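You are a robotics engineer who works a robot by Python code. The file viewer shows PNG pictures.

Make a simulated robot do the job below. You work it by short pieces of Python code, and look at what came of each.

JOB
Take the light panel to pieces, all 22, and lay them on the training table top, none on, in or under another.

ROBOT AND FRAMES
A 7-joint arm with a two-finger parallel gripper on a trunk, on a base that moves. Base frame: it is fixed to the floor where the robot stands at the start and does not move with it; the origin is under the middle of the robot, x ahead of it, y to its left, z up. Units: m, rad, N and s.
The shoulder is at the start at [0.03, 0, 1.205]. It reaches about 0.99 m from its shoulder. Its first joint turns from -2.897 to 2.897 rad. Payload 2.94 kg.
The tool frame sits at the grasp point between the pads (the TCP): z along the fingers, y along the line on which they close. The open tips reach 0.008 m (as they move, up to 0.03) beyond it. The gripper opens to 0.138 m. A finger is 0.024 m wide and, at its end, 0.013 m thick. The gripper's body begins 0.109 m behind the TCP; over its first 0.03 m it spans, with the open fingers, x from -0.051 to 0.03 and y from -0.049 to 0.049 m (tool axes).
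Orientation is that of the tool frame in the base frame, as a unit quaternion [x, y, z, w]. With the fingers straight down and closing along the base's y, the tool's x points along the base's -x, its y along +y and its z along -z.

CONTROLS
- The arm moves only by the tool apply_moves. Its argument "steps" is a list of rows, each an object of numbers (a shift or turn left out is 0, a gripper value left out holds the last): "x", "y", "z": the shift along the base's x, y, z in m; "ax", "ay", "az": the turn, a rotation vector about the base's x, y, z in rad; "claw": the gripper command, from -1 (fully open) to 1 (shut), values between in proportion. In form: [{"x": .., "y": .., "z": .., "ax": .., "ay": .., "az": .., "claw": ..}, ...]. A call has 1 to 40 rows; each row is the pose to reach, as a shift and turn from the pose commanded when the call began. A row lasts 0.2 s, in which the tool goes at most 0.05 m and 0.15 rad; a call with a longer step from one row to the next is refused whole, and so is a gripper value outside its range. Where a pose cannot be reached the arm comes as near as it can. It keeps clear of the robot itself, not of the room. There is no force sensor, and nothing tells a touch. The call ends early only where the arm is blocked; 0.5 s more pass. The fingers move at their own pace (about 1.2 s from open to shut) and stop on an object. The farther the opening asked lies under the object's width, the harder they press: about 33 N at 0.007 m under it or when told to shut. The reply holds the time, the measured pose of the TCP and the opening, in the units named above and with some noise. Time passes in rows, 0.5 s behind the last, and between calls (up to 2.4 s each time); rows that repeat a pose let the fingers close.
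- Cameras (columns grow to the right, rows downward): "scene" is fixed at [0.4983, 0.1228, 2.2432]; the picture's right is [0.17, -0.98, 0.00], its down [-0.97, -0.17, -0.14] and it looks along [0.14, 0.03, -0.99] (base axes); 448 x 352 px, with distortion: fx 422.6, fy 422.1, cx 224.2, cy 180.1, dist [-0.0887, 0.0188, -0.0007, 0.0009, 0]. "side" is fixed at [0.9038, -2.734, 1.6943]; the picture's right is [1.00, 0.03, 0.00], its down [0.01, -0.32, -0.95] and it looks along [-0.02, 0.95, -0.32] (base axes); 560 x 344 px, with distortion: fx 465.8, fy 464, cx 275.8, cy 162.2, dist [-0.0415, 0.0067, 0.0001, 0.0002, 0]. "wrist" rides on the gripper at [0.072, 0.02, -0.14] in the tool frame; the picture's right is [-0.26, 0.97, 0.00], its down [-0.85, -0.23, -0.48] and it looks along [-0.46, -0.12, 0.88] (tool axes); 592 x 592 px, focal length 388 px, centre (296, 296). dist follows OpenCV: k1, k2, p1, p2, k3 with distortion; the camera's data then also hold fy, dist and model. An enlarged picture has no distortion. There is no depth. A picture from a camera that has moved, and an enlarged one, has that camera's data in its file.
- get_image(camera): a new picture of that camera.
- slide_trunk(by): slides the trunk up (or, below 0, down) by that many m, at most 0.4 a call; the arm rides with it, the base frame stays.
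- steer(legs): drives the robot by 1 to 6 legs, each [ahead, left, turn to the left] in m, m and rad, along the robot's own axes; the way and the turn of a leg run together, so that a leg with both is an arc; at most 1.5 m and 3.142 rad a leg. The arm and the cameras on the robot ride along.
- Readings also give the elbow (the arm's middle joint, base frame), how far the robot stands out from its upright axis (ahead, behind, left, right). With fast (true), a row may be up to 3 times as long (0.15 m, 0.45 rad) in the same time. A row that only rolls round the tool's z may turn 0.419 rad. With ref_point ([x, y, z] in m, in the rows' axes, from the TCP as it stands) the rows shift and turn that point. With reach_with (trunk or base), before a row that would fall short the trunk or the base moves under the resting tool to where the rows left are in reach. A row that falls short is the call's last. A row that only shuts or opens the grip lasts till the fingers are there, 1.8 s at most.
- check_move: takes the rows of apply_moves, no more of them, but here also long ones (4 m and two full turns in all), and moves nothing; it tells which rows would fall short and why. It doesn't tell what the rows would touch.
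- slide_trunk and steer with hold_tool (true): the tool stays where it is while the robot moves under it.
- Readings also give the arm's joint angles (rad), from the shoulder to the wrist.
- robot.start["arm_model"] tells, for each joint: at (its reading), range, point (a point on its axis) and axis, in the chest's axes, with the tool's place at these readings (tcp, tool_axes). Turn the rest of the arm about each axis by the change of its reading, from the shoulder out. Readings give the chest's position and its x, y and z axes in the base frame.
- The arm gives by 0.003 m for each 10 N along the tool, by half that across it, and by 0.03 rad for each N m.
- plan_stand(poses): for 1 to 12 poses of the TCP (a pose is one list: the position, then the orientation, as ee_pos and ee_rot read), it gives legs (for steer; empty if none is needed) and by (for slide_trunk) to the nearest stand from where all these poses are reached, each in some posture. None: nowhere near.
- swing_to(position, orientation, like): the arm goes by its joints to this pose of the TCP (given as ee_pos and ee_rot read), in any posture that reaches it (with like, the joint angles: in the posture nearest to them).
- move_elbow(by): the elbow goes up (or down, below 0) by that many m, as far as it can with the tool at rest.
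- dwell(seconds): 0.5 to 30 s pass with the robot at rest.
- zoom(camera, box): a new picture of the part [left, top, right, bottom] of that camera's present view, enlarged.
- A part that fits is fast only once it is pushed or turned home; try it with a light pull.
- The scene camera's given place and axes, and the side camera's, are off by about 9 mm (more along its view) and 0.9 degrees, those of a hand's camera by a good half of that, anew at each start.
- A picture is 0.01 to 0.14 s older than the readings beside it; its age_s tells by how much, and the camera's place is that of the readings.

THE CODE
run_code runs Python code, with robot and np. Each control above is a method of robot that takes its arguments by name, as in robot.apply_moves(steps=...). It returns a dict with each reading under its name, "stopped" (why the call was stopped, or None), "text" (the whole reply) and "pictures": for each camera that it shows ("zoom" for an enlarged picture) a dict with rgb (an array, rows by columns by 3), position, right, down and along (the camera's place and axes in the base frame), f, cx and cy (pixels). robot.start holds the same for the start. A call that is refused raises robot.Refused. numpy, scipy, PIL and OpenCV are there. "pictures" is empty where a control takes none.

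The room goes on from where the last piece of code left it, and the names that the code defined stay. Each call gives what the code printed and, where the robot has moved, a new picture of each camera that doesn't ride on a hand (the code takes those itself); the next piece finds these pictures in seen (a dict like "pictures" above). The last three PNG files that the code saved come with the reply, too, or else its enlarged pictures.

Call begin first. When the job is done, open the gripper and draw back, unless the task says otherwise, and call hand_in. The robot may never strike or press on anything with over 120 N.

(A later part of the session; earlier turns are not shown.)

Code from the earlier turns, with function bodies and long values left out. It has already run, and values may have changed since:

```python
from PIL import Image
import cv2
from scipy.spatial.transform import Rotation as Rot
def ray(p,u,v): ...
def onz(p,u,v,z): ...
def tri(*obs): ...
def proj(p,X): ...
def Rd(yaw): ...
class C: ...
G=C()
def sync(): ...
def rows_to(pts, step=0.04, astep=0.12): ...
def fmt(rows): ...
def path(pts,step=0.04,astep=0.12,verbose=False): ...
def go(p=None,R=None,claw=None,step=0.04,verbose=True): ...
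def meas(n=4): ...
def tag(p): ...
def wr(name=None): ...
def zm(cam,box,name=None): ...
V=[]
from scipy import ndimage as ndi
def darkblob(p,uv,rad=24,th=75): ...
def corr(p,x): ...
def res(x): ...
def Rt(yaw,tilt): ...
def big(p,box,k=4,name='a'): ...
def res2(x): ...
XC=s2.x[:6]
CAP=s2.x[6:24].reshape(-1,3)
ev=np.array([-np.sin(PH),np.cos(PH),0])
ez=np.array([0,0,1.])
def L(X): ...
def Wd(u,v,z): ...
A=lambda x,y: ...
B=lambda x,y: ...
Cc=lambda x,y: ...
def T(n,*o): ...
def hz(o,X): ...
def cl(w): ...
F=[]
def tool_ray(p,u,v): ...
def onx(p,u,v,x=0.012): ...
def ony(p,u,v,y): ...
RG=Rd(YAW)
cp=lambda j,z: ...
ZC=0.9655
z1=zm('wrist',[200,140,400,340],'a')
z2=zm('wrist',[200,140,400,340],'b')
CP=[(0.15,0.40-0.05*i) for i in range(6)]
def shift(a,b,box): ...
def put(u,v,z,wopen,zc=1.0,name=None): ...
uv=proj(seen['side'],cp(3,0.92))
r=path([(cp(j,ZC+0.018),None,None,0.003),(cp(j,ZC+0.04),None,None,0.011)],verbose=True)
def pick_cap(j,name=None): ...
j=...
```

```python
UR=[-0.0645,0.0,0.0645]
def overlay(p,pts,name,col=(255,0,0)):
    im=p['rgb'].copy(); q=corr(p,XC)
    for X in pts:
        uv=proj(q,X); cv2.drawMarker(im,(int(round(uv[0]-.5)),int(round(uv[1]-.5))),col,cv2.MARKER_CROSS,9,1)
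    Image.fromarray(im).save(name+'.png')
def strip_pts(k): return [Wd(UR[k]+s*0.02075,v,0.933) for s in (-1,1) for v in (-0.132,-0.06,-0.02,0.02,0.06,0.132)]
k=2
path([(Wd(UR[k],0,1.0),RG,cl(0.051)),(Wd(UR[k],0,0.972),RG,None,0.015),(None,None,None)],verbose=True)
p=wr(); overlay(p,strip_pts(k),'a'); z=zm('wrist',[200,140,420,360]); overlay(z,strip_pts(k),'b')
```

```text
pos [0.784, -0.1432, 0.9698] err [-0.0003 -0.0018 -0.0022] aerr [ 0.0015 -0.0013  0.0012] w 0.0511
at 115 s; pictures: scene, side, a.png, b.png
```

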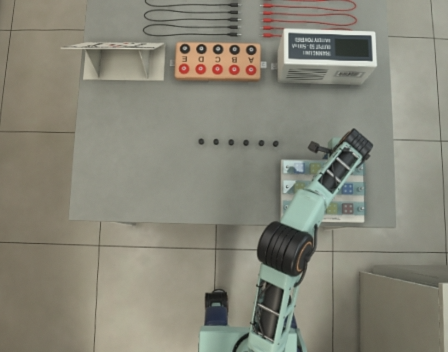

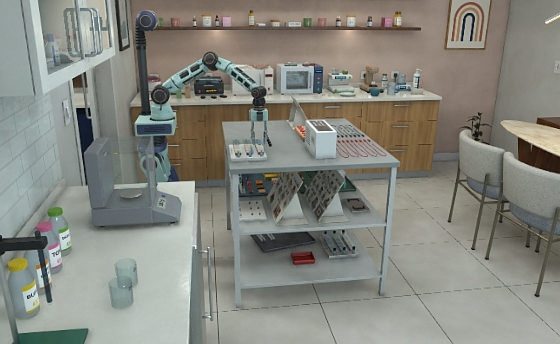

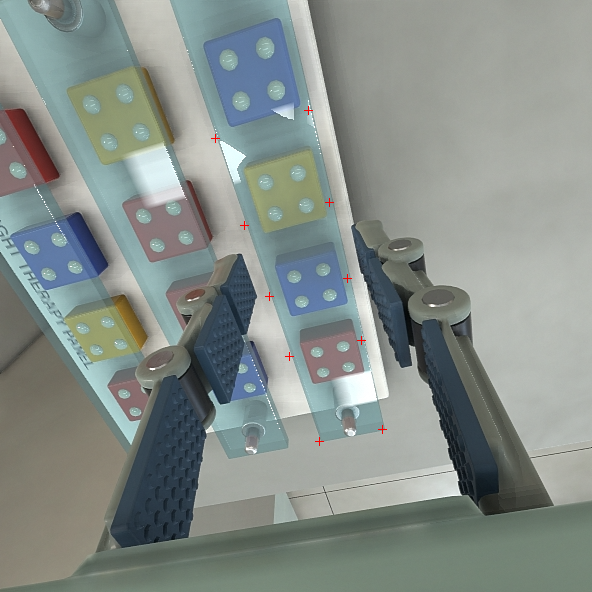

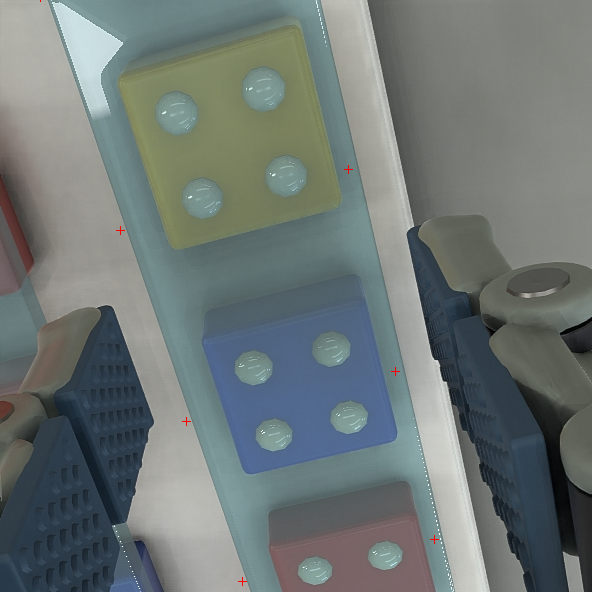

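```python
ms=[];Ms=[]
for p_ in V+F+[z1,z2,p,z]:
    R=Rot.from_quat(p_['ee_rot']).as_matrix(); ms.append(R.T@(p_['position']-p_['ee_pos'])); Ms.append(R.T@np.array([p_['right'],p_['down'],p_['along']]).T)
mpos=np.mean(ms,0); mR=Rot.from_matrix(Ms).mean().as_matrix(); print(mpos,np.std(ms,0))
def tcam(p):
    q=dict(p); q['position']=mpos.copy(); q['right'],q['down'],q['along']=mR.T; return corr(q,XC)
def tx(p,u,v,x):
    o,d=ray(tcam(p),u,v); return o+d*(x-o[0])/d[0]
def tz(p,u,v,z): return onz(tcam(p),u,v,z)
for p_,l,r_ in zip(F,[(50,250),(119,233),(168,222)],[(402,160),(330,177),(279,193)]):
    print(p_['w'],tx(p_,*l,0.012),tx(p_,*r_,0.012))
print('held cap',tz(z1,302,392,0.0175))
h=0.971-0.933
print([tz(z,*uv,h) for uv in [(50,0),(252,591),(319,0),(453,591)]])
print([tz(z,*uv,0.971-0.9203) for uv in [(177,112),(264,88),(203,198),(286,176),(253,368),(331,349),(274,435),(349,417)]])
```

```text
[ 0.0717  0.0194 -0.1396] [0.0009 0.0012 0.0008]
0.0555 [ 0.012  -0.0278  0.0272] [0.012  0.0286 0.0268]
0.0339 [ 0.012  -0.0163  0.0268] [0.012  0.0175 0.0275]
0.0179 [ 0.012  -0.0083  0.0261] [0.012  0.0094 0.0263]
held cap [-0.0005  0.0003  0.0175]
[array([ 0.0605, -0.0206,  0.038 ]), array([-0.0619, -0.0208,  0.038 ]), array([0.0491, 0.021 , 0.038 ]), array([-0.0731,  0.0207,  0.038 ])]
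[array([ 0.036 , -0.0079,  0.0507]), array([0.0359, 0.0083, 0.0507]), array([ 0.0196, -0.008 ,  0.0507]), array([0.0195, 0.0081, 0.0507]), array([-0.0169, -0.0083,  0.0507]), array([-0.0169,  0.008 ,  0.0507]), array([-0.0331, -0.0082,  0.0507]), array([-0.033 ,  0.008 ,  0.0507])]
at 115 s; pictures: none, as the robot has not moved
```

```python
ZS=0.9538
go(Wd(UR[k],0.0005,ZS),step=0.008)
go(claw=cl(0.045)); go(claw=cl(0.034))
z1=zm('wrist',[200,140,420,360],'a')
go(Wd(UR[k],0.0005,ZS+0.006),step=0.0015)
p=wr('b')
uv=proj(seen['side'],Wd(0,0,0.92)); zm('side',[uv[0]-30,uv[1]-22,uv[0]+30,uv[1]+18],'c');
```

```text
pos [0.7851, -0.1416, 0.9527] err [ 0.0008 -0.0007 -0.0011] aerr [ 0.003  -0.0026  0.0012] w 0.0511
pos [0.785, -0.1416, 0.953] err [ 0.0007 -0.0007 -0.0008] aerr [ 0.003  -0.0026  0.0012] w 0.0453
pos [0.785, -0.1416, 0.953] err [ 0.0007 -0.0007 -0.0008] aerr [ 0.003  -0.0026  0.0012] w 0.0419
pos [0.7844, -0.1409, 0.9585] err [ 0.0001  0.     -0.0013] aerr [ 0.003  -0.0026  0.0012] w 0.0419
at 119 s; pictures: scene, side, a.png, b.png, c.png
```

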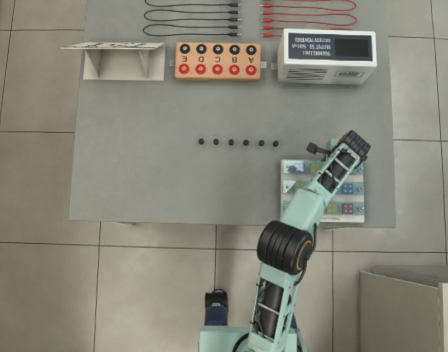

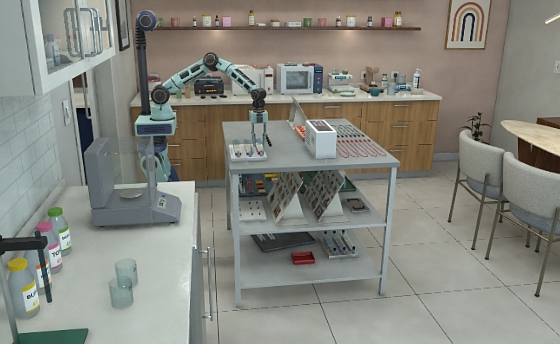

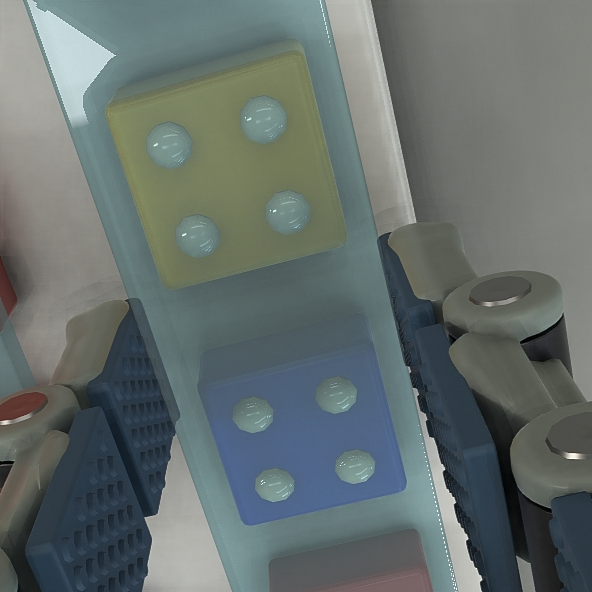

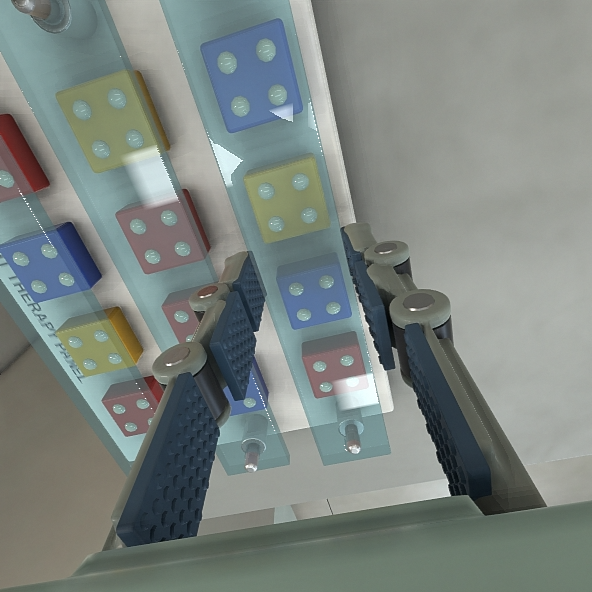

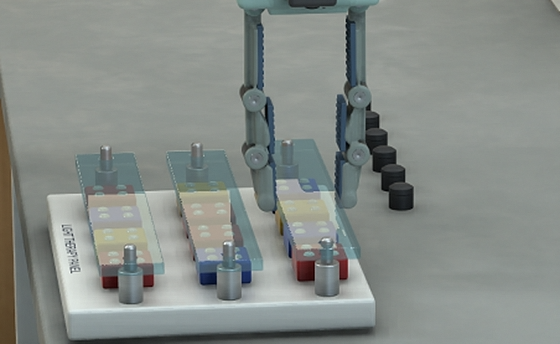

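```python
path([(Wd(UR[k],0.0005,ZS+0.024),None,None,0.003),(Wd(UR[k],0.0005,ZS+0.05),None,None,0.009)],verbose=True)
p=wr('b')
zm('side',[uv[0]-30,uv[1]-27,uv[0]+30,uv[1]+13],'c');
```

```text
pos [0.7847, -0.1432, 1.0036] err [ 0.0004 -0.0023 -0.0002] aerr [ 0.0017 -0.0041  0.0012] w 0.0419
at 121 s; pictures: scene, side, b.png, c.png
```

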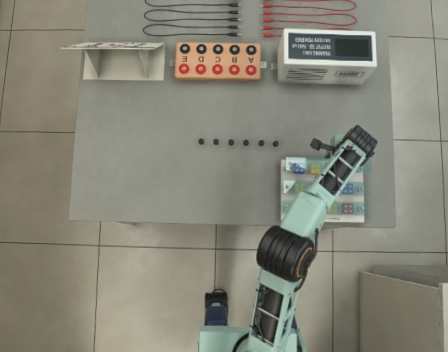

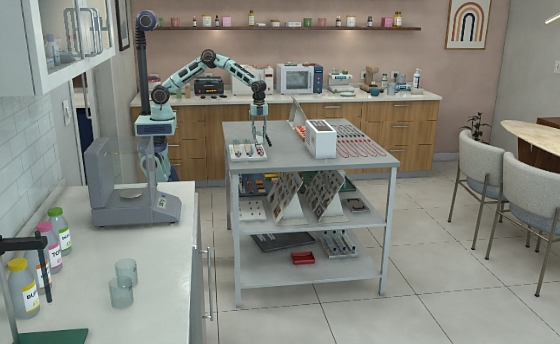

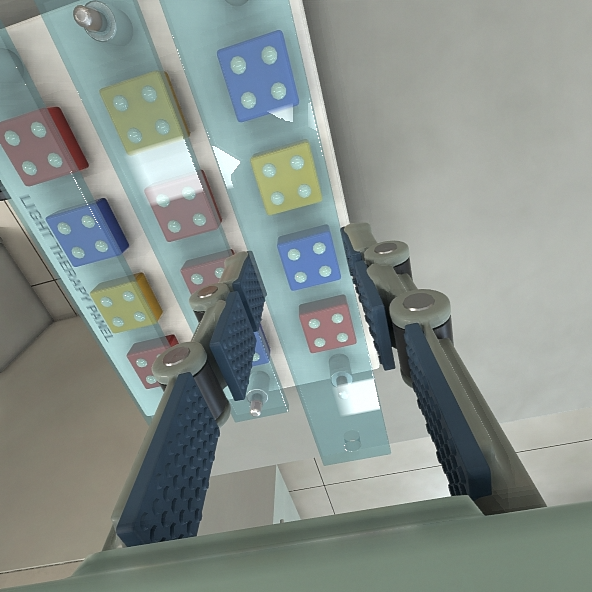

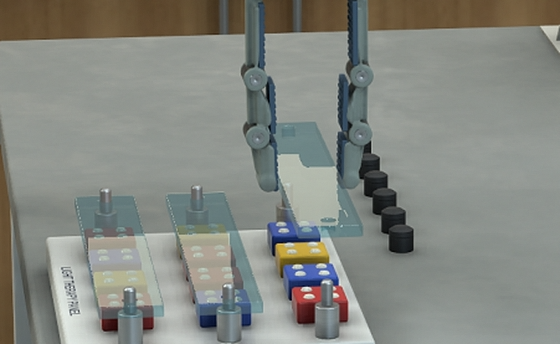

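```python
SP={2:(0.075,0.57),1:(0.005,0.57),0:(-0.065,0.57)}
def put_strip(k,name=None):
    u,v=SP[k]
    path([(Wd(u,v,1.004),RG,None,0.03),(Wd(u,v,0.922),RG,None,0.02),(None,None,None)],verbose=True)
    go(Wd(u,v,0.9095),step=0.003)
    go(claw=cl(0.052))
    path([(Wd(u,v,0.93),None,None,0.007),(Wd(u,v,1.02),None,None,0.03)])
    wr(name)
put_strip(2,'a')
```

```text
pos [0.7082, 0.4228, 0.9205] err [ 0.0021 -0.0005 -0.0015] aerr [ 0.0017 -0.0041  0.0012] w 0.0419
pos [0.7068, 0.4214, 0.9102] err [ 0.0007 -0.0019  0.0007] aerr [ 0.0015 -0.0013  0.0012] w 0.0419
pos [0.7067, 0.4213, 0.91] err [ 0.0006 -0.002   0.0005] aerr [ 0.0015 -0.0013  0.0012] w 0.0523
at 130 s; pictures: scene, side, a.png
```

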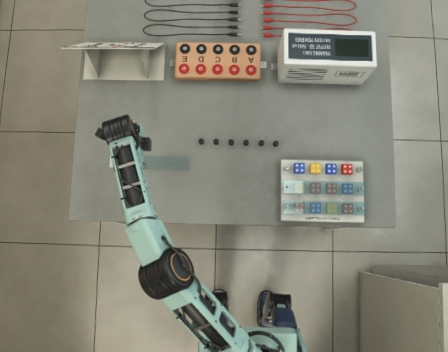

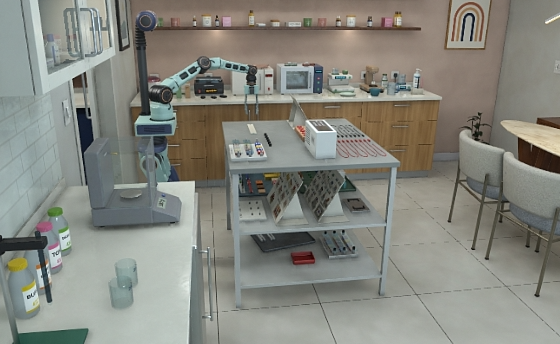

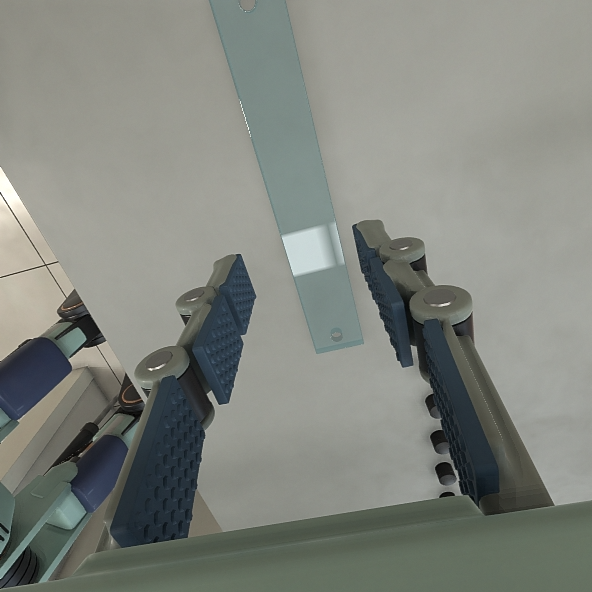

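```python
def pick_strip(k):
    path([(Wd(UR[k],0,1.01),RG,cl(0.051)),(Wd(UR[k],0,0.972),RG,None,0.015),(None,None,None)],verbose=True)
    z=zm('wrist',[200,140,420,360]); overlay(z,strip_pts(k),'a')
    r=go(Wd(UR[k],0.0,ZS),step=0.005); assert abs(r['ee_pos'][2]-ZS)<0.0022
    go(claw=cl(0.045),verbose=False); r=go(claw=cl(0.034)); assert 0.04<r['gripper_width']<0.043
    r=go(Wd(UR[k],0.0,ZS+0.006),step=0.0015); assert r['ee_pos'][2]-G.p[2]>-0.0025
    r=path([(Wd(UR[k],0.0,ZS+0.024),None,None,0.003),(Wd(UR[k],0.0,ZS+0.05),None,None,0.009)],verbose=True)
    wr('b'); uv=proj(seen['side'],Wd(0,0,0.92)); zm('side',[uv[0]-30,uv[1]-27,uv[0]+30,uv[1]+13],'c')
pick_strip(1)
```

```text
pos [0.7201, -0.153, 0.9708] err [-0.0005 -0.0015 -0.0012] aerr [0.     0.     0.0025] w 0.0508
pos [0.7207, -0.1531, 0.9525] err [ 0.0001 -0.0016 -0.0013] aerr [0.     0.     0.0025] w 0.0508
pos [0.7207, -0.1531, 0.9525] err [ 0.0001 -0.0016 -0.0013] aerr [0.     0.     0.0025] w 0.0421
pos [0.7209, -0.1526, 0.9574] err [ 0.0003 -0.0011 -0.0024] aerr [0.     0.     0.0025] w 0.0421
pos [0.721, -0.1522, 1.0041] err [ 0.0004 -0.0007  0.0003] aerr [-0.0013 -0.0015  0.0025] w 0.0421
at 140 s; pictures: scene, side, a.png, b.png, c.png
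```

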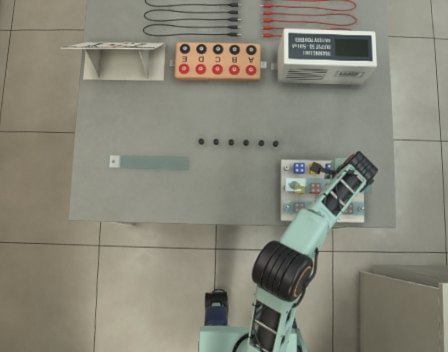

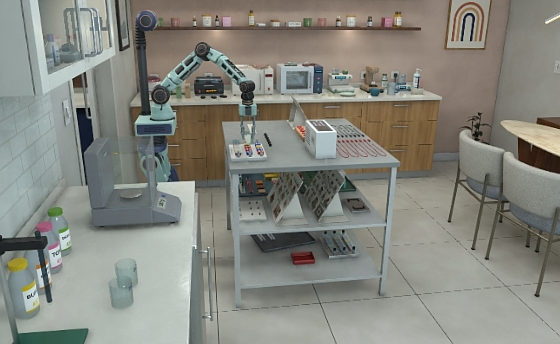

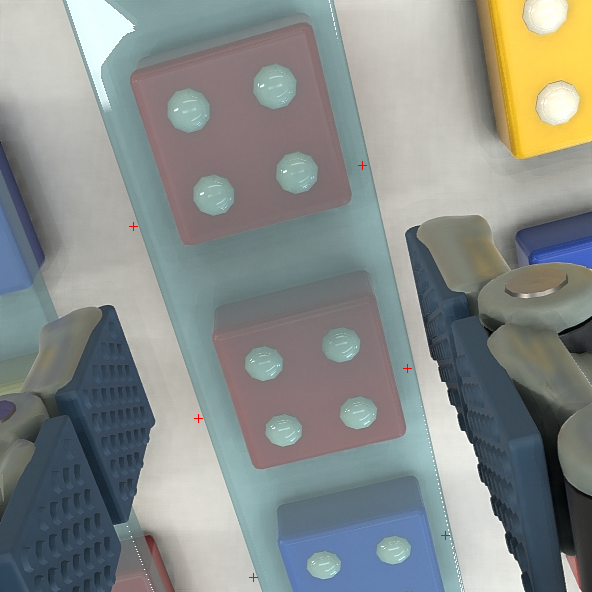

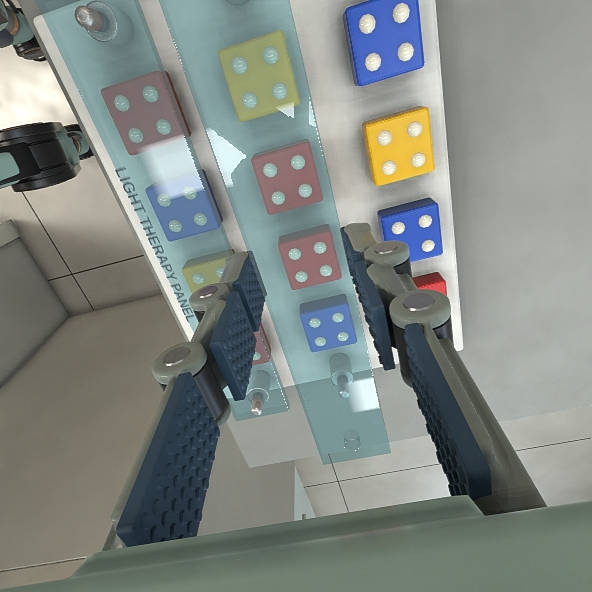

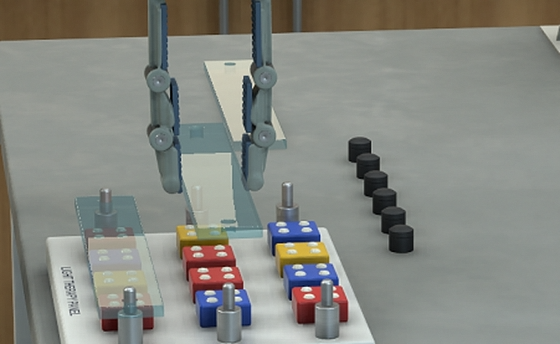

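```python
put_strip(1); pick_strip(0)
```

```text
pos [0.6363, 0.4104, 0.9202] err [-0.0007 -0.002  -0.0018] aerr [0.     0.     0.0025] w 0.0421
pos [0.6375, 0.4113, 0.9106] err [ 0.0005 -0.0011  0.0011] aerr [0.     0.     0.0025] w 0.0421
pos [0.6375, 0.4113, 0.9103] err [ 0.0005 -0.0011  0.0008] aerr [0.     0.     0.0025] w 0.0521
pos [0.6565, -0.1617, 0.9723] err [-0.0004 -0.0002  0.0003] aerr [0.     0.     0.0054] w 0.0513
pos [0.6568, -0.1618, 0.9533] err [-0.0001 -0.0003 -0.0005] aerr [0.     0.     0.0054] w 0.0513
pos [0.6569, -0.1616, 0.9534] err [ 0.     -0.0001 -0.0004] aerr [ 0.0015 -0.0013  0.0054] w 0.042
pos [0.6578, -0.1618, 0.959] err [ 0.0009 -0.0003 -0.0008] aerr [ 0.0015 -0.0013  0.0054] w 0.042
pos [0.6565, -0.1616, 1.0031] err [-0.0004 -0.0001 -0.0007] aerr [0.     0.     0.0025] w 0.042
at 159 s; pictures: scene, side, a.png, b.png, c.png
```

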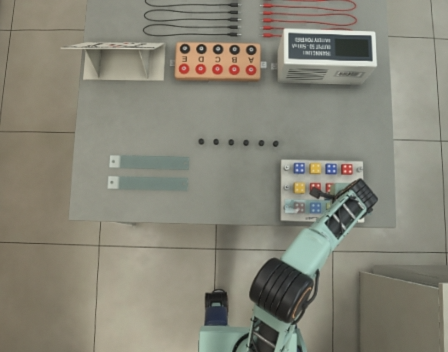

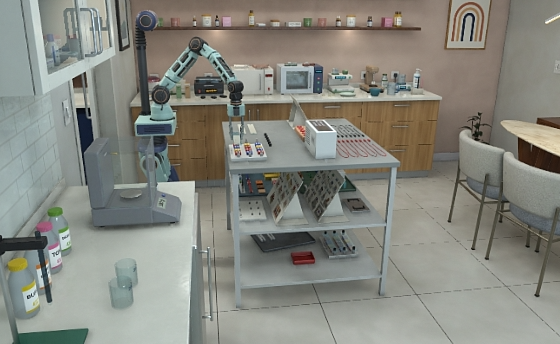

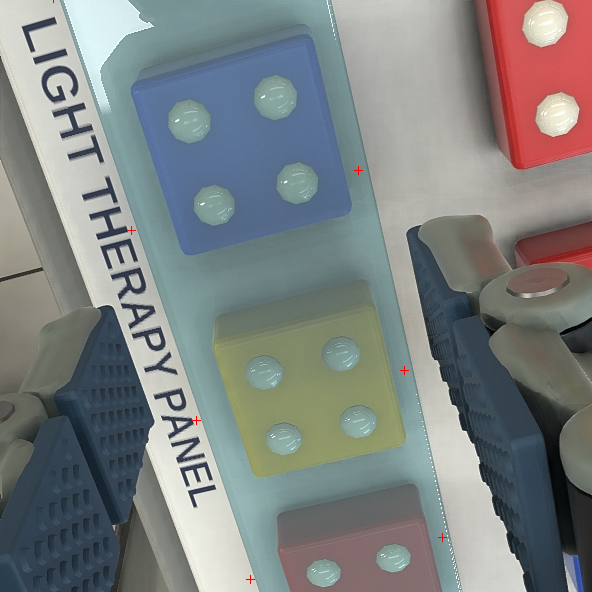

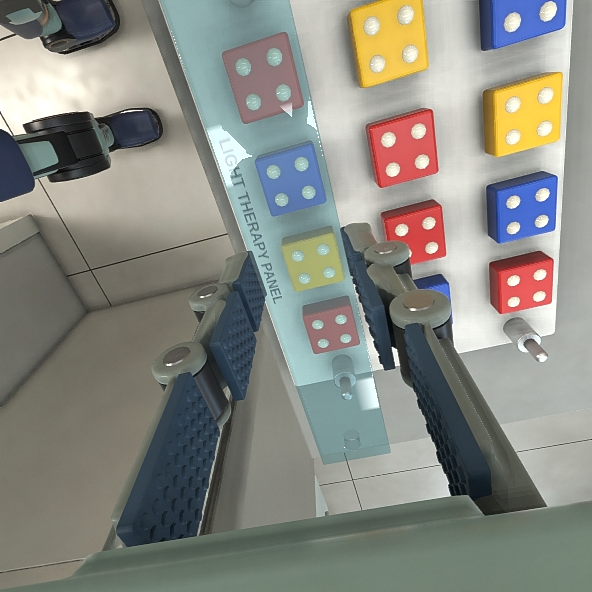

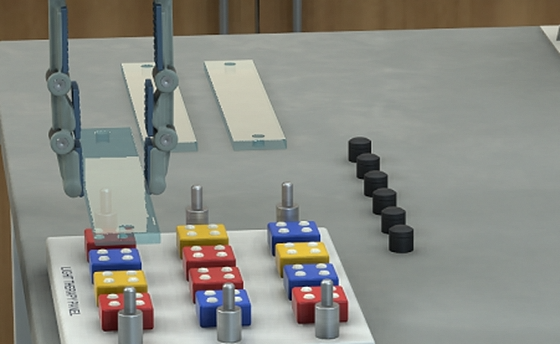

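```python
put_strip(0)
VM=[0.0785,0.0262,-0.0262,-0.0785]
def leds(p,h,exp=(0,0)):
    # top-down picture of the plane h below the TCP, in tool x,y
    q=tcam(p); n=200; s=0.0003
    xs=(np.arange(n)-n/2+.5)*s+exp[0]; ys=(np.arange(n)-n/2+.5)*s+exp[1]
    X,Y=np.meshgrid(xs,ys,indexing='ij'); D=np.stack([X,Y,np.full_like(X,h)],-1)-q['position']
    U=q['cx']+q['f']*(D@q['right'])/(D@q['along'])-.5; Vv=q['cy']+q['f']*(D@q['down'])/(D@q['along'])-.5
    im=cv2.remap(p['rgb'],U.astype(np.float32),Vv.astype(np.float32),cv2.INTER_LINEAR)
    f=im.astype(float); sat=(f.max(2)-f.min(2))/(f.max(2)+1)
    m=(sat<0.28)&(f.min(2)>110); lab,nn=ndi.label(ndi.binary_opening(m,iterations=2)); out=[]
    for l in range(1,nn+1):
        mm=lab==l; a=mm.sum()
        if 250<a<800:
            x,y=X[mm].mean(),Y[mm].mean()
            if abs(x-exp[0])<0.014 and abs(y-exp[1])<0.014: out.append((x,y))
    return np.array(out),im
def hover_mod(k,i):
    P=Wd(UR[k],VM[i],0)
    path([(P+1.0*ez,RG,cl(0.047)),(P+0.962*ez,RG,None,0.02),(None,None,None)])
    z=zm('wrist',[220,160,380,320],'a'); h=0.5*(z['ee_pos'][2]+G.p[2]-0.0005)-0.9207
    o,im=leds(z,h); print('leds',len(o),o.mean(0) if len(o) else None, 'err',z['ee_pos']-G.p)
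    return P,o,im
P,o,im=hover_mod(2,0); print(o); Image.fromarray(im).resize((600,600)).save('b.png')
```

```text
pos [0.5683, 0.4019, 0.9214] err [ 0.0005  0.0004 -0.0006] aerr [0.     0.     0.0025] w 0.042
pos [0.5686, 0.3995, 0.9101] err [ 0.0008 -0.002   0.0006] aerr [0.     0.     0.0054] w 0.042
pos [0.5684, 0.3992, 0.9098] err [ 0.0006 -0.0023  0.0003] aerr [0.     0.     0.0054] w 0.0516
leds 4 [ 0.0006 -0.0003] err [ 0.0021 -0.0011 -0.0009]
[[-0.0075 -0.0084]
 [-0.0075  0.0077]
 [ 0.0088 -0.0083]
 [ 0.0088  0.0077]]
at 171 s; pictures: scene, side, a.png, b.png
```

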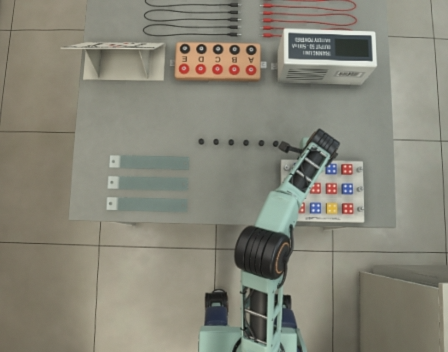

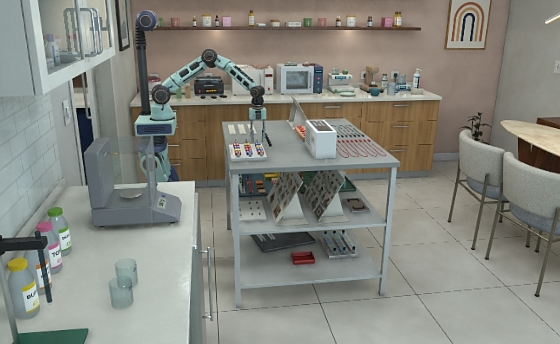

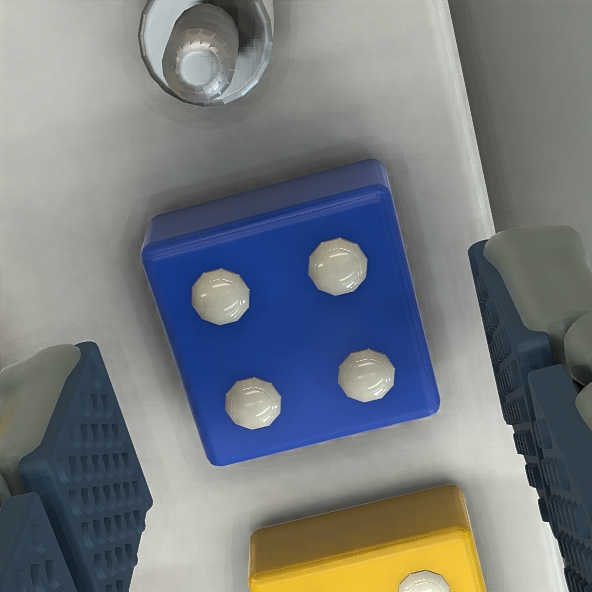

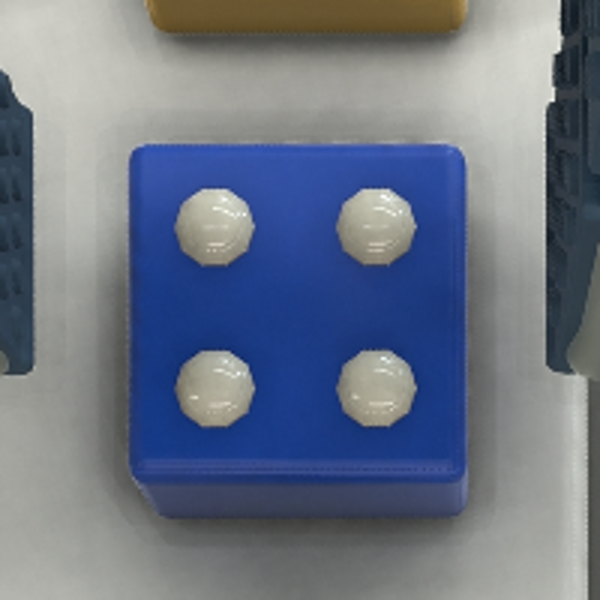

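```python
ZM=0.9365
def centred(P,o):
    m=o.mean(0); return P+RG@np.array([m[0],m[1]-0.0004,0])
P=centred(P,o)
go(P+ZM*ez,step=0.007); go(claw=cl(0.038)); go(claw=cl(0.027))
z1=zm('wrist',[200,140,420,360],'a')
go(P+(ZM+0.004)*ez,step=0.001)
z2=zm('wrist',[200,140,420,360],'b')
zm('side',[uv[0]-30,uv[1]-22,uv[0]+30,uv[1]+18],'c');
```

```text
pos [0.7716, -0.0636, 0.9353] err [ 0.0003 -0.0002 -0.0012] aerr [0.     0.     0.0054] w 0.0475
pos [0.7716, -0.0636, 0.9352] err [ 0.0003 -0.0002 -0.0013] aerr [0.     0.     0.0054] w 0.0381
pos [0.7716, -0.0636, 0.9352] err [ 0.0003 -0.0002 -0.0013] aerr [0.     0.     0.0054] w 0.0342
pos [0.7724, -0.0642, 0.9368] err [ 0.0011 -0.0008 -0.0037] aerr [0.0013 0.0015 0.0054] w 0.0342
at 175 s; pictures: scene, side, a.png, b.png, c.png
```

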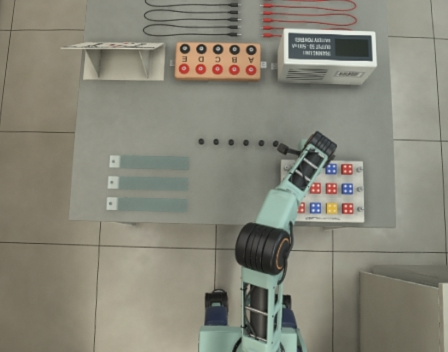

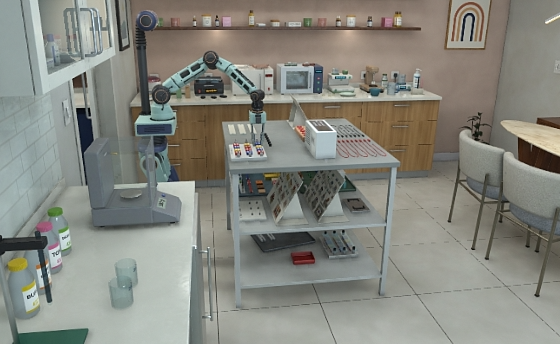

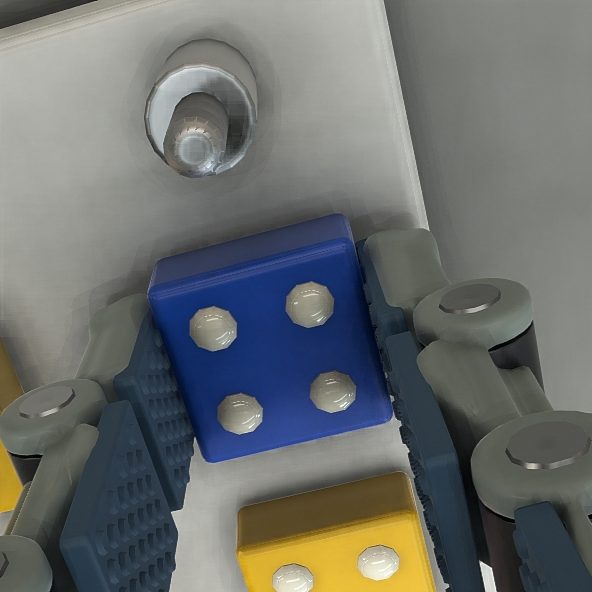

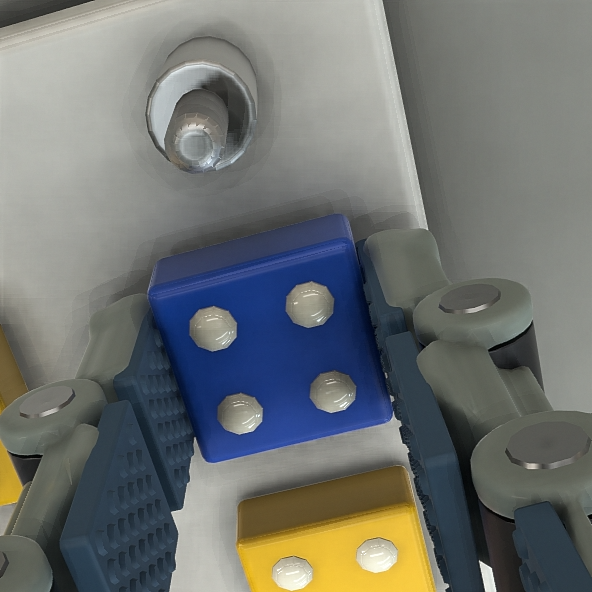

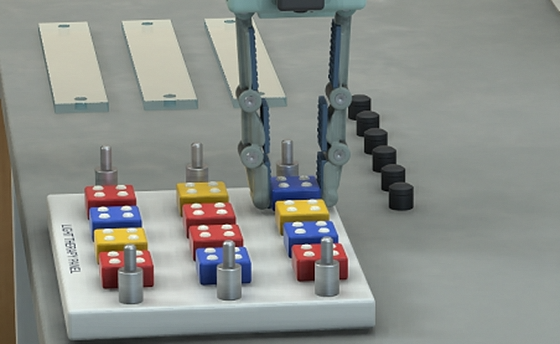

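```python
sd0=zm('side',[uv[0]-30,uv[1]-22,uv[0]+30,uv[1]+18])
print(robot.dwell(seconds=0.5)['ee_pos'])
go(P+(ZM+0.008)*ez,step=0.001)
z2=zm('wrist',[200,140,420,360],'b')
sd1=zm('side',[uv[0]-30,uv[1]-22,uv[0]+30,uv[1]+18],'c'); print(shift(sd0['rgb'],sd1['rgb'],(280,270,390,344)))
```

```text
[0.7724, -0.0642, 0.937]
pos [0.7717, -0.0638, 0.9443] err [ 0.0004 -0.0004 -0.0002] aerr [ 0.0004 -0.0056  0.0025] w 0.0342
[-0.0026  0.0394]
at 177 s; pictures: scene, side, b.png, c.png
```

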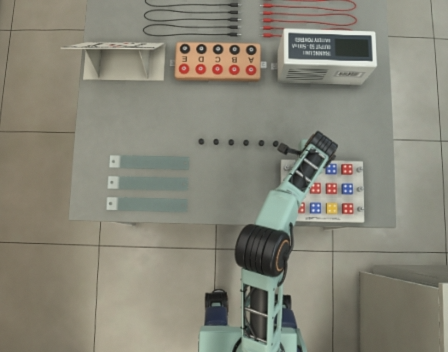

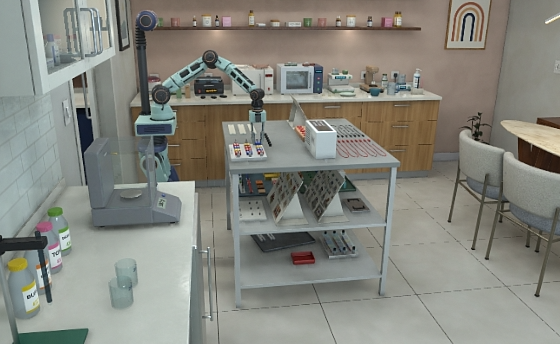

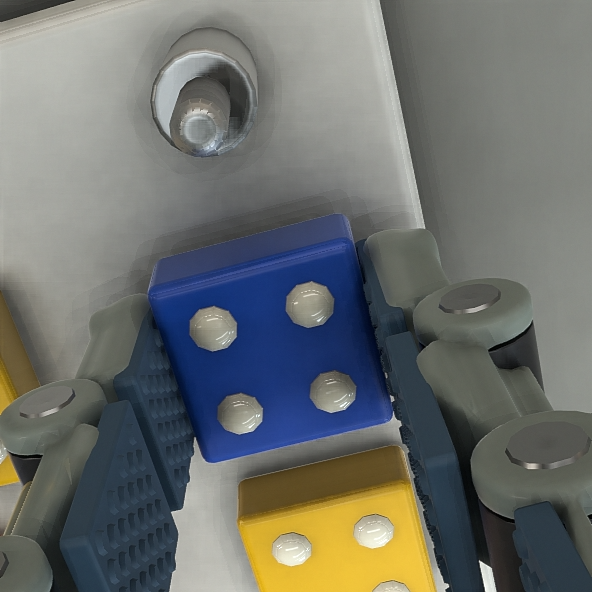

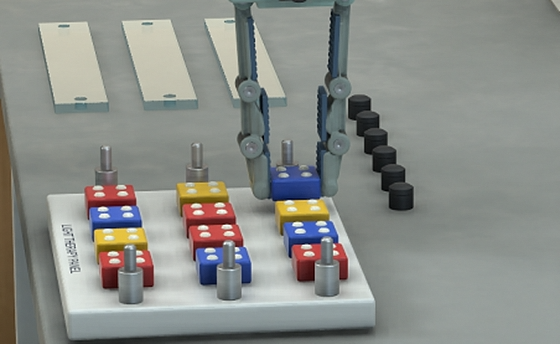

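```python
path([(P+(ZM+0.024)*ez,None,None,0.004),(P+1.0*ez,None,None,0.013)],verbose=True)
z2=zm('wrist',[200,120,420,340],'b')
zm('side',[uv[0]-10,uv[1]-24,uv[0]+30,uv[1]+4],'c');
```

```text
pos [0.7723, -0.0632, 0.9998] err [ 0.001   0.0002 -0.0002] aerr [0.     0.     0.0025] w 0.0342
at 179 s; pictures: scene, side, b.png, c.png
```

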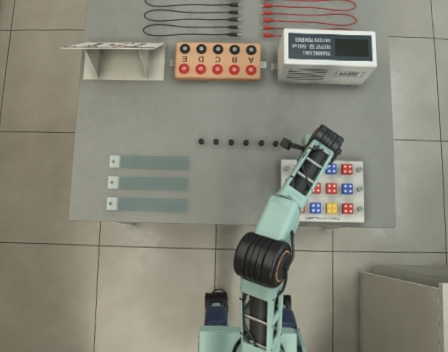

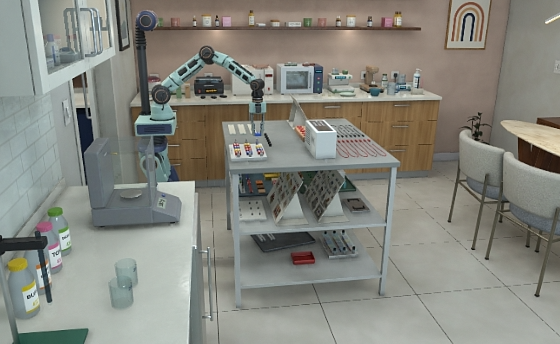

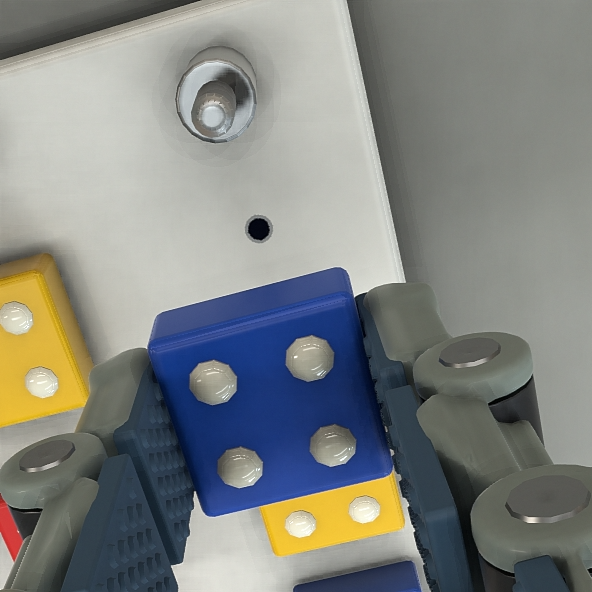

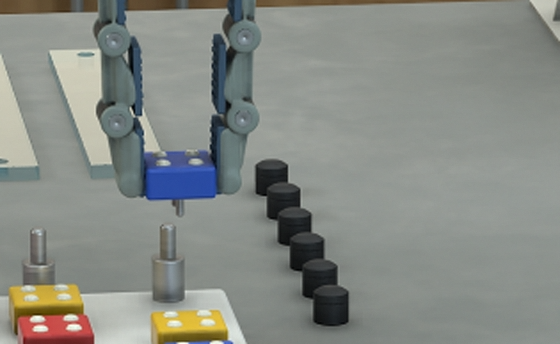

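```python
RT=Rot.from_rotvec(ev*np.radians(18)).as_matrix()@RG
MP={(k,i):([-0.075,-0.005,0.065][k],[0.375,0.315,0.255,0.195][i]) for k in range(3) for i in range(4)}
def tcp_for(u,v,z,d=0.0447): return Wd(u,v,z)-RT@np.array([0,0,d])
u,v=MP[(2,0)]
print(robot.check_move(steps=fmt([(tcp_for(u,v,0.955),RT,None),(tcp_for(u,v,0.88),RT,None)]))['text'])
path([(Wd(u,v,1.0),RG,None),(tcp_for(u,v,0.895),RT,None,0.02),(None,None,None)],verbose=True)
for zt in (0.886,0.883,0.881,0.8795,0.878):
    print(zt,end=' '); r=go(tcp_for(u,v,zt),step=0.003)
    if r['ee_pos'][2]-G.p[2]>0.001: break
uv2=proj(seen['side'],Wd(u,v,0.9)); zm('side',[uv2[0]-22,uv2[1]-16,uv2[0]+22,uv2[1]+12],'c'); zm('wrist',[200,120,420,340],'b');
```

```text
every row is in reach
pos [0.7394, 0.2307, 0.9364] err [-0.0008 -0.0005 -0.0011] aerr [ 0.0055 -0.0005  0.005 ] w 0.0342
0.886 pos [0.7396, 0.231, 0.9272] err [-0.0006 -0.0002 -0.0013] aerr [ 0.0055 -0.0005  0.005 ] w 0.0342
0.883 pos [0.7402, 0.2314, 0.9238] err [-0.      0.0002 -0.0017] aerr [ 0.0025 -0.0005  0.0042] w 0.0342
0.881 pos [0.74, 0.231, 0.9216] err [-0.0002 -0.0002 -0.0019] aerr [ 0.0025 -0.0005  0.0042] w 0.0342
0.8795 pos [0.7396, 0.2312, 0.9202] err [-0.0006 -0.     -0.0018] aerr [ 0.0025 -0.0005  0.0042] w 0.0342
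0.878 pos [0.7396, 0.2306, 0.9191] err [-0.0006 -0.0006 -0.0014] aerr [ 0.0025 -0.0005  0.0042] w 0.0342
at 185 s; pictures: scene, side, c.png, b.png
```

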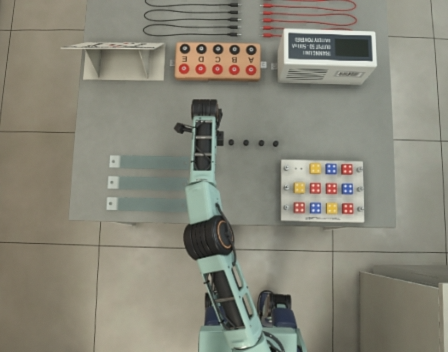

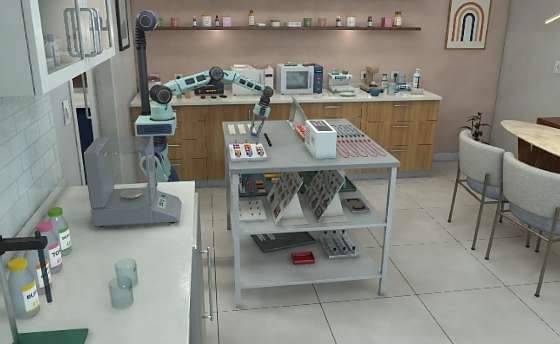

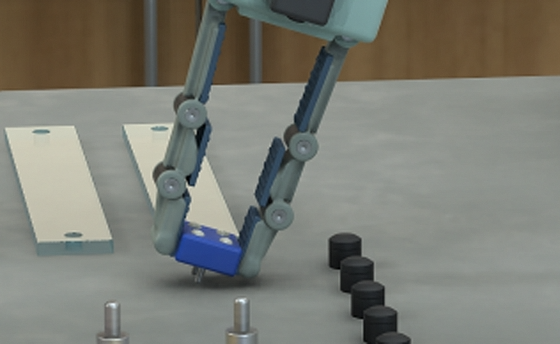

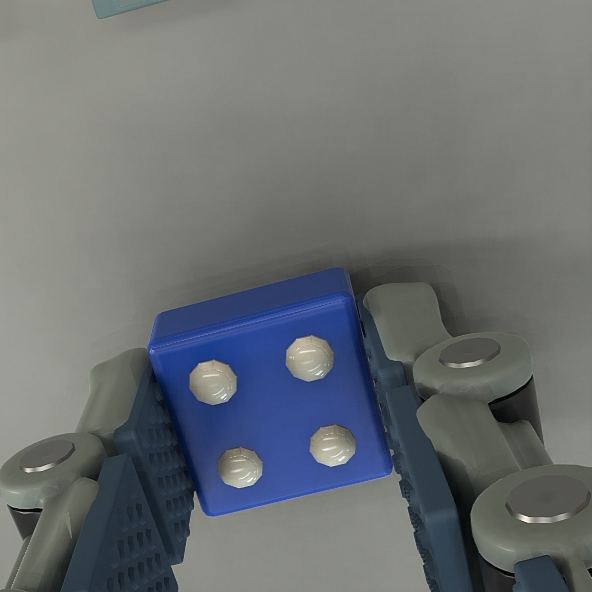

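```python
for zt in (0.877,0.876,0.875,0.874):
    print(zt,end=' '); r=go(tcp_for(u,v,zt),step=0.003)
    if r['ee_pos'][2]-G.p[2]>0.0002: break
zm('side',[uv2[0]-22,uv2[1]-16,uv2[0]+22,uv2[1]+12],'c'); zm('wrist',[200,120,420,340],'b');
```

```text
0.877 pos [0.7392, 0.2301, 0.9195] err [-0.001  -0.0011 -0.    ] aerr [ 0.0025 -0.0005  0.0042] w 0.0342
0.876 pos [0.7392, 0.2301, 0.9195] err [-0.001  -0.0011  0.001 ] aerr [ 0.0025 -0.0005  0.0042] w 0.0342
at 185 s; pictures: scene, side, c.png, b.png
```

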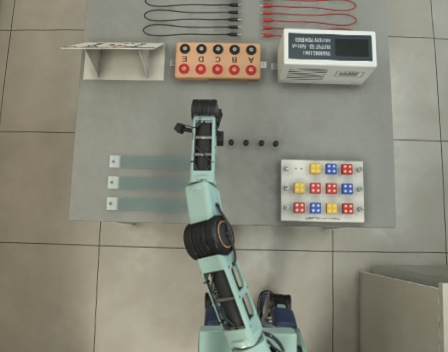

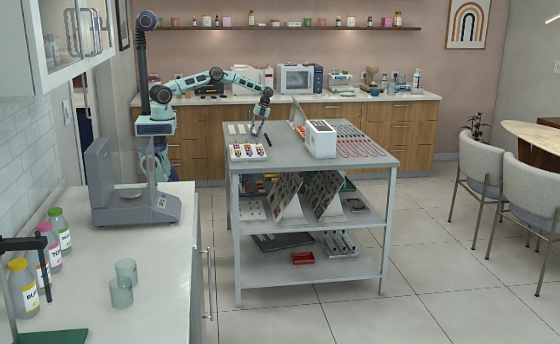

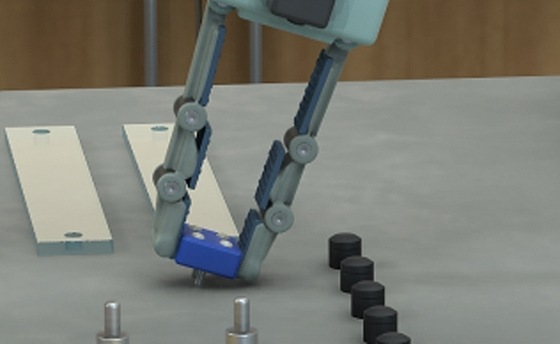

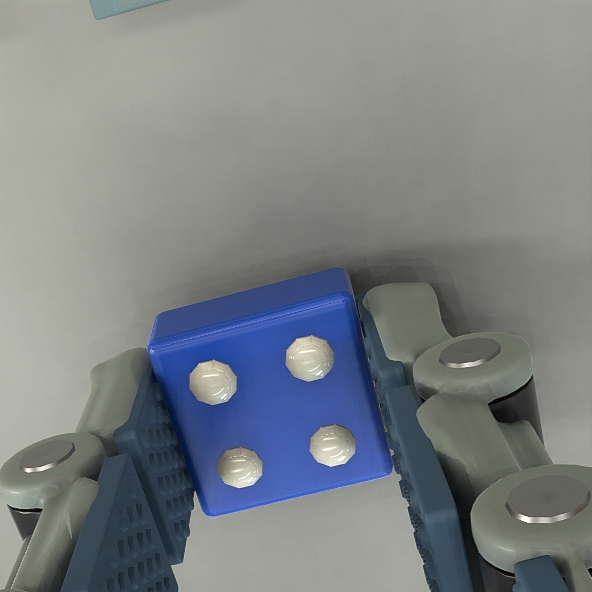

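```python
go(tcp_for(u,v,0.879),step=0.003)
go(claw=cl(0.040)); go(claw=cl(0.048))
zm('side',[uv2[0]-22,uv2[1]-16,uv2[0]+22,uv2[1]+12],'a')
p0=G.p.copy(); path([(p0-RT[:,2]*0.03,None,None,0.006),(p0-RT[:,2]*0.05,None,None,0.02)],verbose=True)
zm('side',[uv2[0]-22,uv2[1]-16,uv2[0]+22,uv2[1]+12],'c'); zm('wrist',[200,120,420,340],'b');
```

```text
pos [0.7409, 0.2315, 0.921] err [ 0.0007  0.0003 -0.0005] aerr [ 0.0055 -0.0005  0.005 ] w 0.0342
pos [0.7409, 0.2315, 0.9209] err [ 0.0007  0.0003 -0.0006] aerr [ 0.0055 -0.0005  0.005 ] w 0.04
pos [0.7409, 0.2315, 0.9209] err [ 0.0007  0.0003 -0.0006] aerr [ 0.0055 -0.0005  0.005 ] w 0.0479
pos [0.755, 0.2337, 0.9684] err [-0.0005  0.0001 -0.0007] aerr [ 0.0025 -0.0005  0.0042] w 0.0479
at 189 s; pictures: scene, side, a.png, c.png, b.png
```

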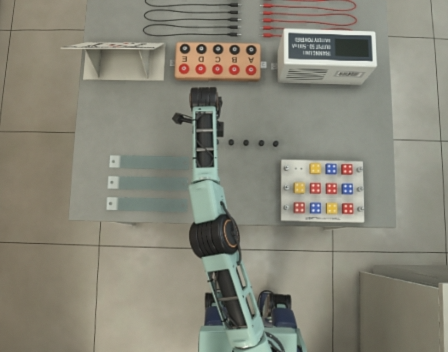

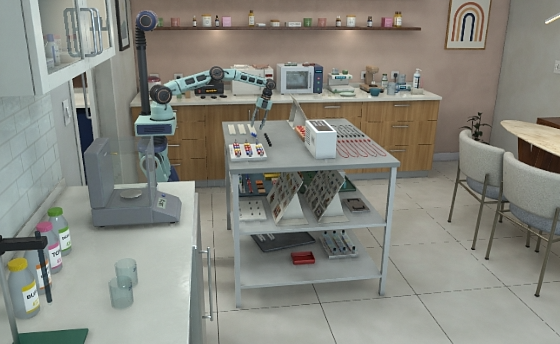

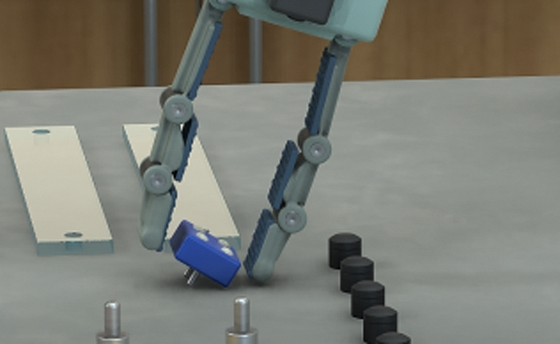

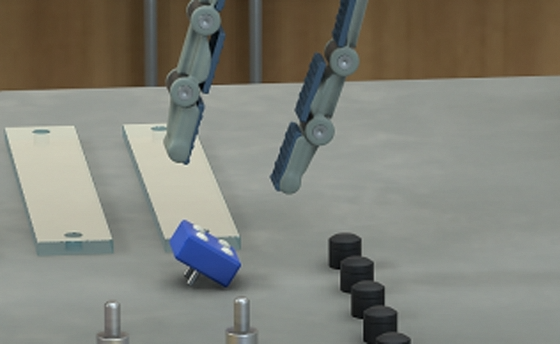

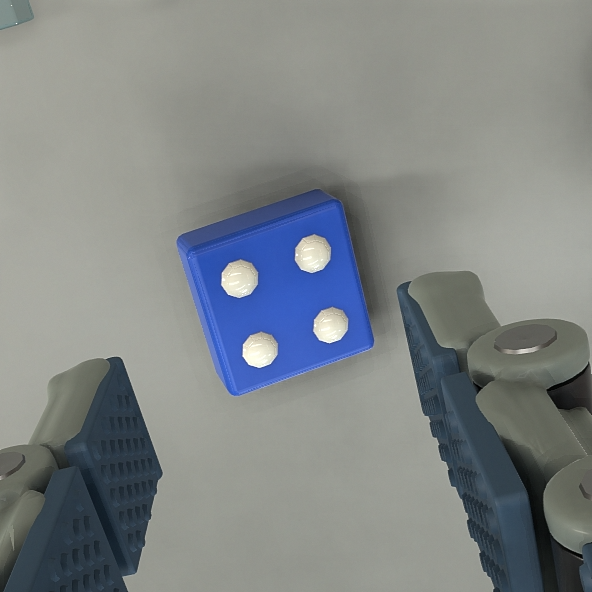

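```python
def pick_mod(k,i):
    P,o,im=hover_mod(k,i); assert len(o)==4 and np.abs(o.mean(0)).max()<0.004
    P=centred(P,o)
    r=go(P+ZM*ez,step=0.007,verbose=False); assert abs(r['ee_pos'][2]-ZM+0.0008)<0.002
    go(claw=cl(0.038),verbose=False); r=go(claw=cl(0.027)); assert 0.032<r['gripper_width']<0.036
    zg=r['ee_pos'][2]
    r=go(P+(ZM+0.009)*ez,step=0.001); assert r['ee_pos'][2]-G.p[2]>-0.0028
    r=path([(P+(ZM+0.021)*ez,None,None,0.004),(P+1.0*ez,None,None,0.015)]); assert 0.032<r['gripper_width']<0.036
    return zm('wrist',[200,120,420,340])
def put_mod(k,i):
    u,v=MP[(k,i)]
    path([(Wd(u,v,1.0),RG,None),(tcp_for(u,v,0.92),RT,None,0.02),(tcp_for(u,v,0.89),RT,None,0.015),(None,None,None)])
    r=go(tcp_for(u,v,0.8788),step=0.003); assert 0.032<r['gripper_width']<0.036
    go(claw=cl(0.040),verbose=False); go(claw=cl(0.048),verbose=False)
    p0=G.p.copy(); path([(p0-RT[:,2]*0.03,None,None,0.006),(p0-RT[:,2]*0.05,None,None,0.02)])
    z=zm('wrist',[200,120,420,340])
    go(np.r_[G.p[:2],1.0],RG,verbose=False)
    return z
go(np.r_[G.p[:2],1.0],RG)
def batch(lst):
    A_=[];B_=[]
    try:
        for k,i in lst:
            print('module',k,i); A_.append(pick_mod(k,i)['rgb']); B_.append(put_mod(k,i)['rgb'])
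    finally:
        if A_: Image.fromarray(np.hstack(A_)).resize((400*len(A_),400)).save('b.png')
        if B_: Image.fromarray(np.hstack(B_)).resize((400*len(B_),400)).save('c.png')
batch([(2,1),(2,2),(2,3)])
```

```text
pos [0.7561, 0.234, 0.9991] err [ 0.0006  0.0004 -0.0009] aerr [ 0.0043 -0.0011  0.0025] w 0.0479
module 2 1
leds 4 [ 0.0014 -0.0004] err [ 0.0015 -0.001  -0.0018]
pos [0.7793, -0.1153, 0.9361] err [ 0.     -0.001  -0.0004] aerr [ 0.0017 -0.0041  0.0025] w 0.0339
pos [0.7802, -0.1163, 0.9463] err [ 0.0009 -0.002   0.0008] aerr [ 0.003  -0.0026  0.0025] w 0.0339
pos [0.7502, 0.1715, 0.9207] err [ 0.0007 -0.0005 -0.0006] aerr [-0.0005 -0.0009  0.0031] w 0.0339
module 2 2
leds 4 [0.0014 0.0009] err [-0.0013 -0.0005  0.    ]
pos [0.7883, -0.1661, 0.9352] err [-0.0003 -0.0003 -0.0013] aerr [-0.0013 -0.0015  0.0025] w 0.034
pos [0.7878, -0.1665, 0.9451] err [-0.0008 -0.0007 -0.0004] aerr [-0.0013 -0.0015  0.0025] w 0.034
pos [0.7597, 0.1118, 0.9205] err [ 0.0008 -0.0009 -0.0008] aerr [0.001  0.0008 0.0044] w 0.034
module 2 3
leds 4 [0.0028 0.0001] err [ 0.0009 -0.0013 -0.0001]
pos [0.7955, -0.217, 0.9354] err [-0.0003 -0.0008 -0.0011] aerr [0.     0.     0.0025] w 0.0342
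pos [0.795, -0.2162, 0.9464] err [-0.0008  0.      0.0009] aerr [-0.0028 -0.0002  0.0025] w 0.0342
pos [0.7682, 0.052, 0.9208] err [ 0.     -0.0014 -0.0005] aerr [0.0005 0.0008 0.0016] w 0.0342
at 242 s; pictures: scene, side, a.png, b.png, c.png
```

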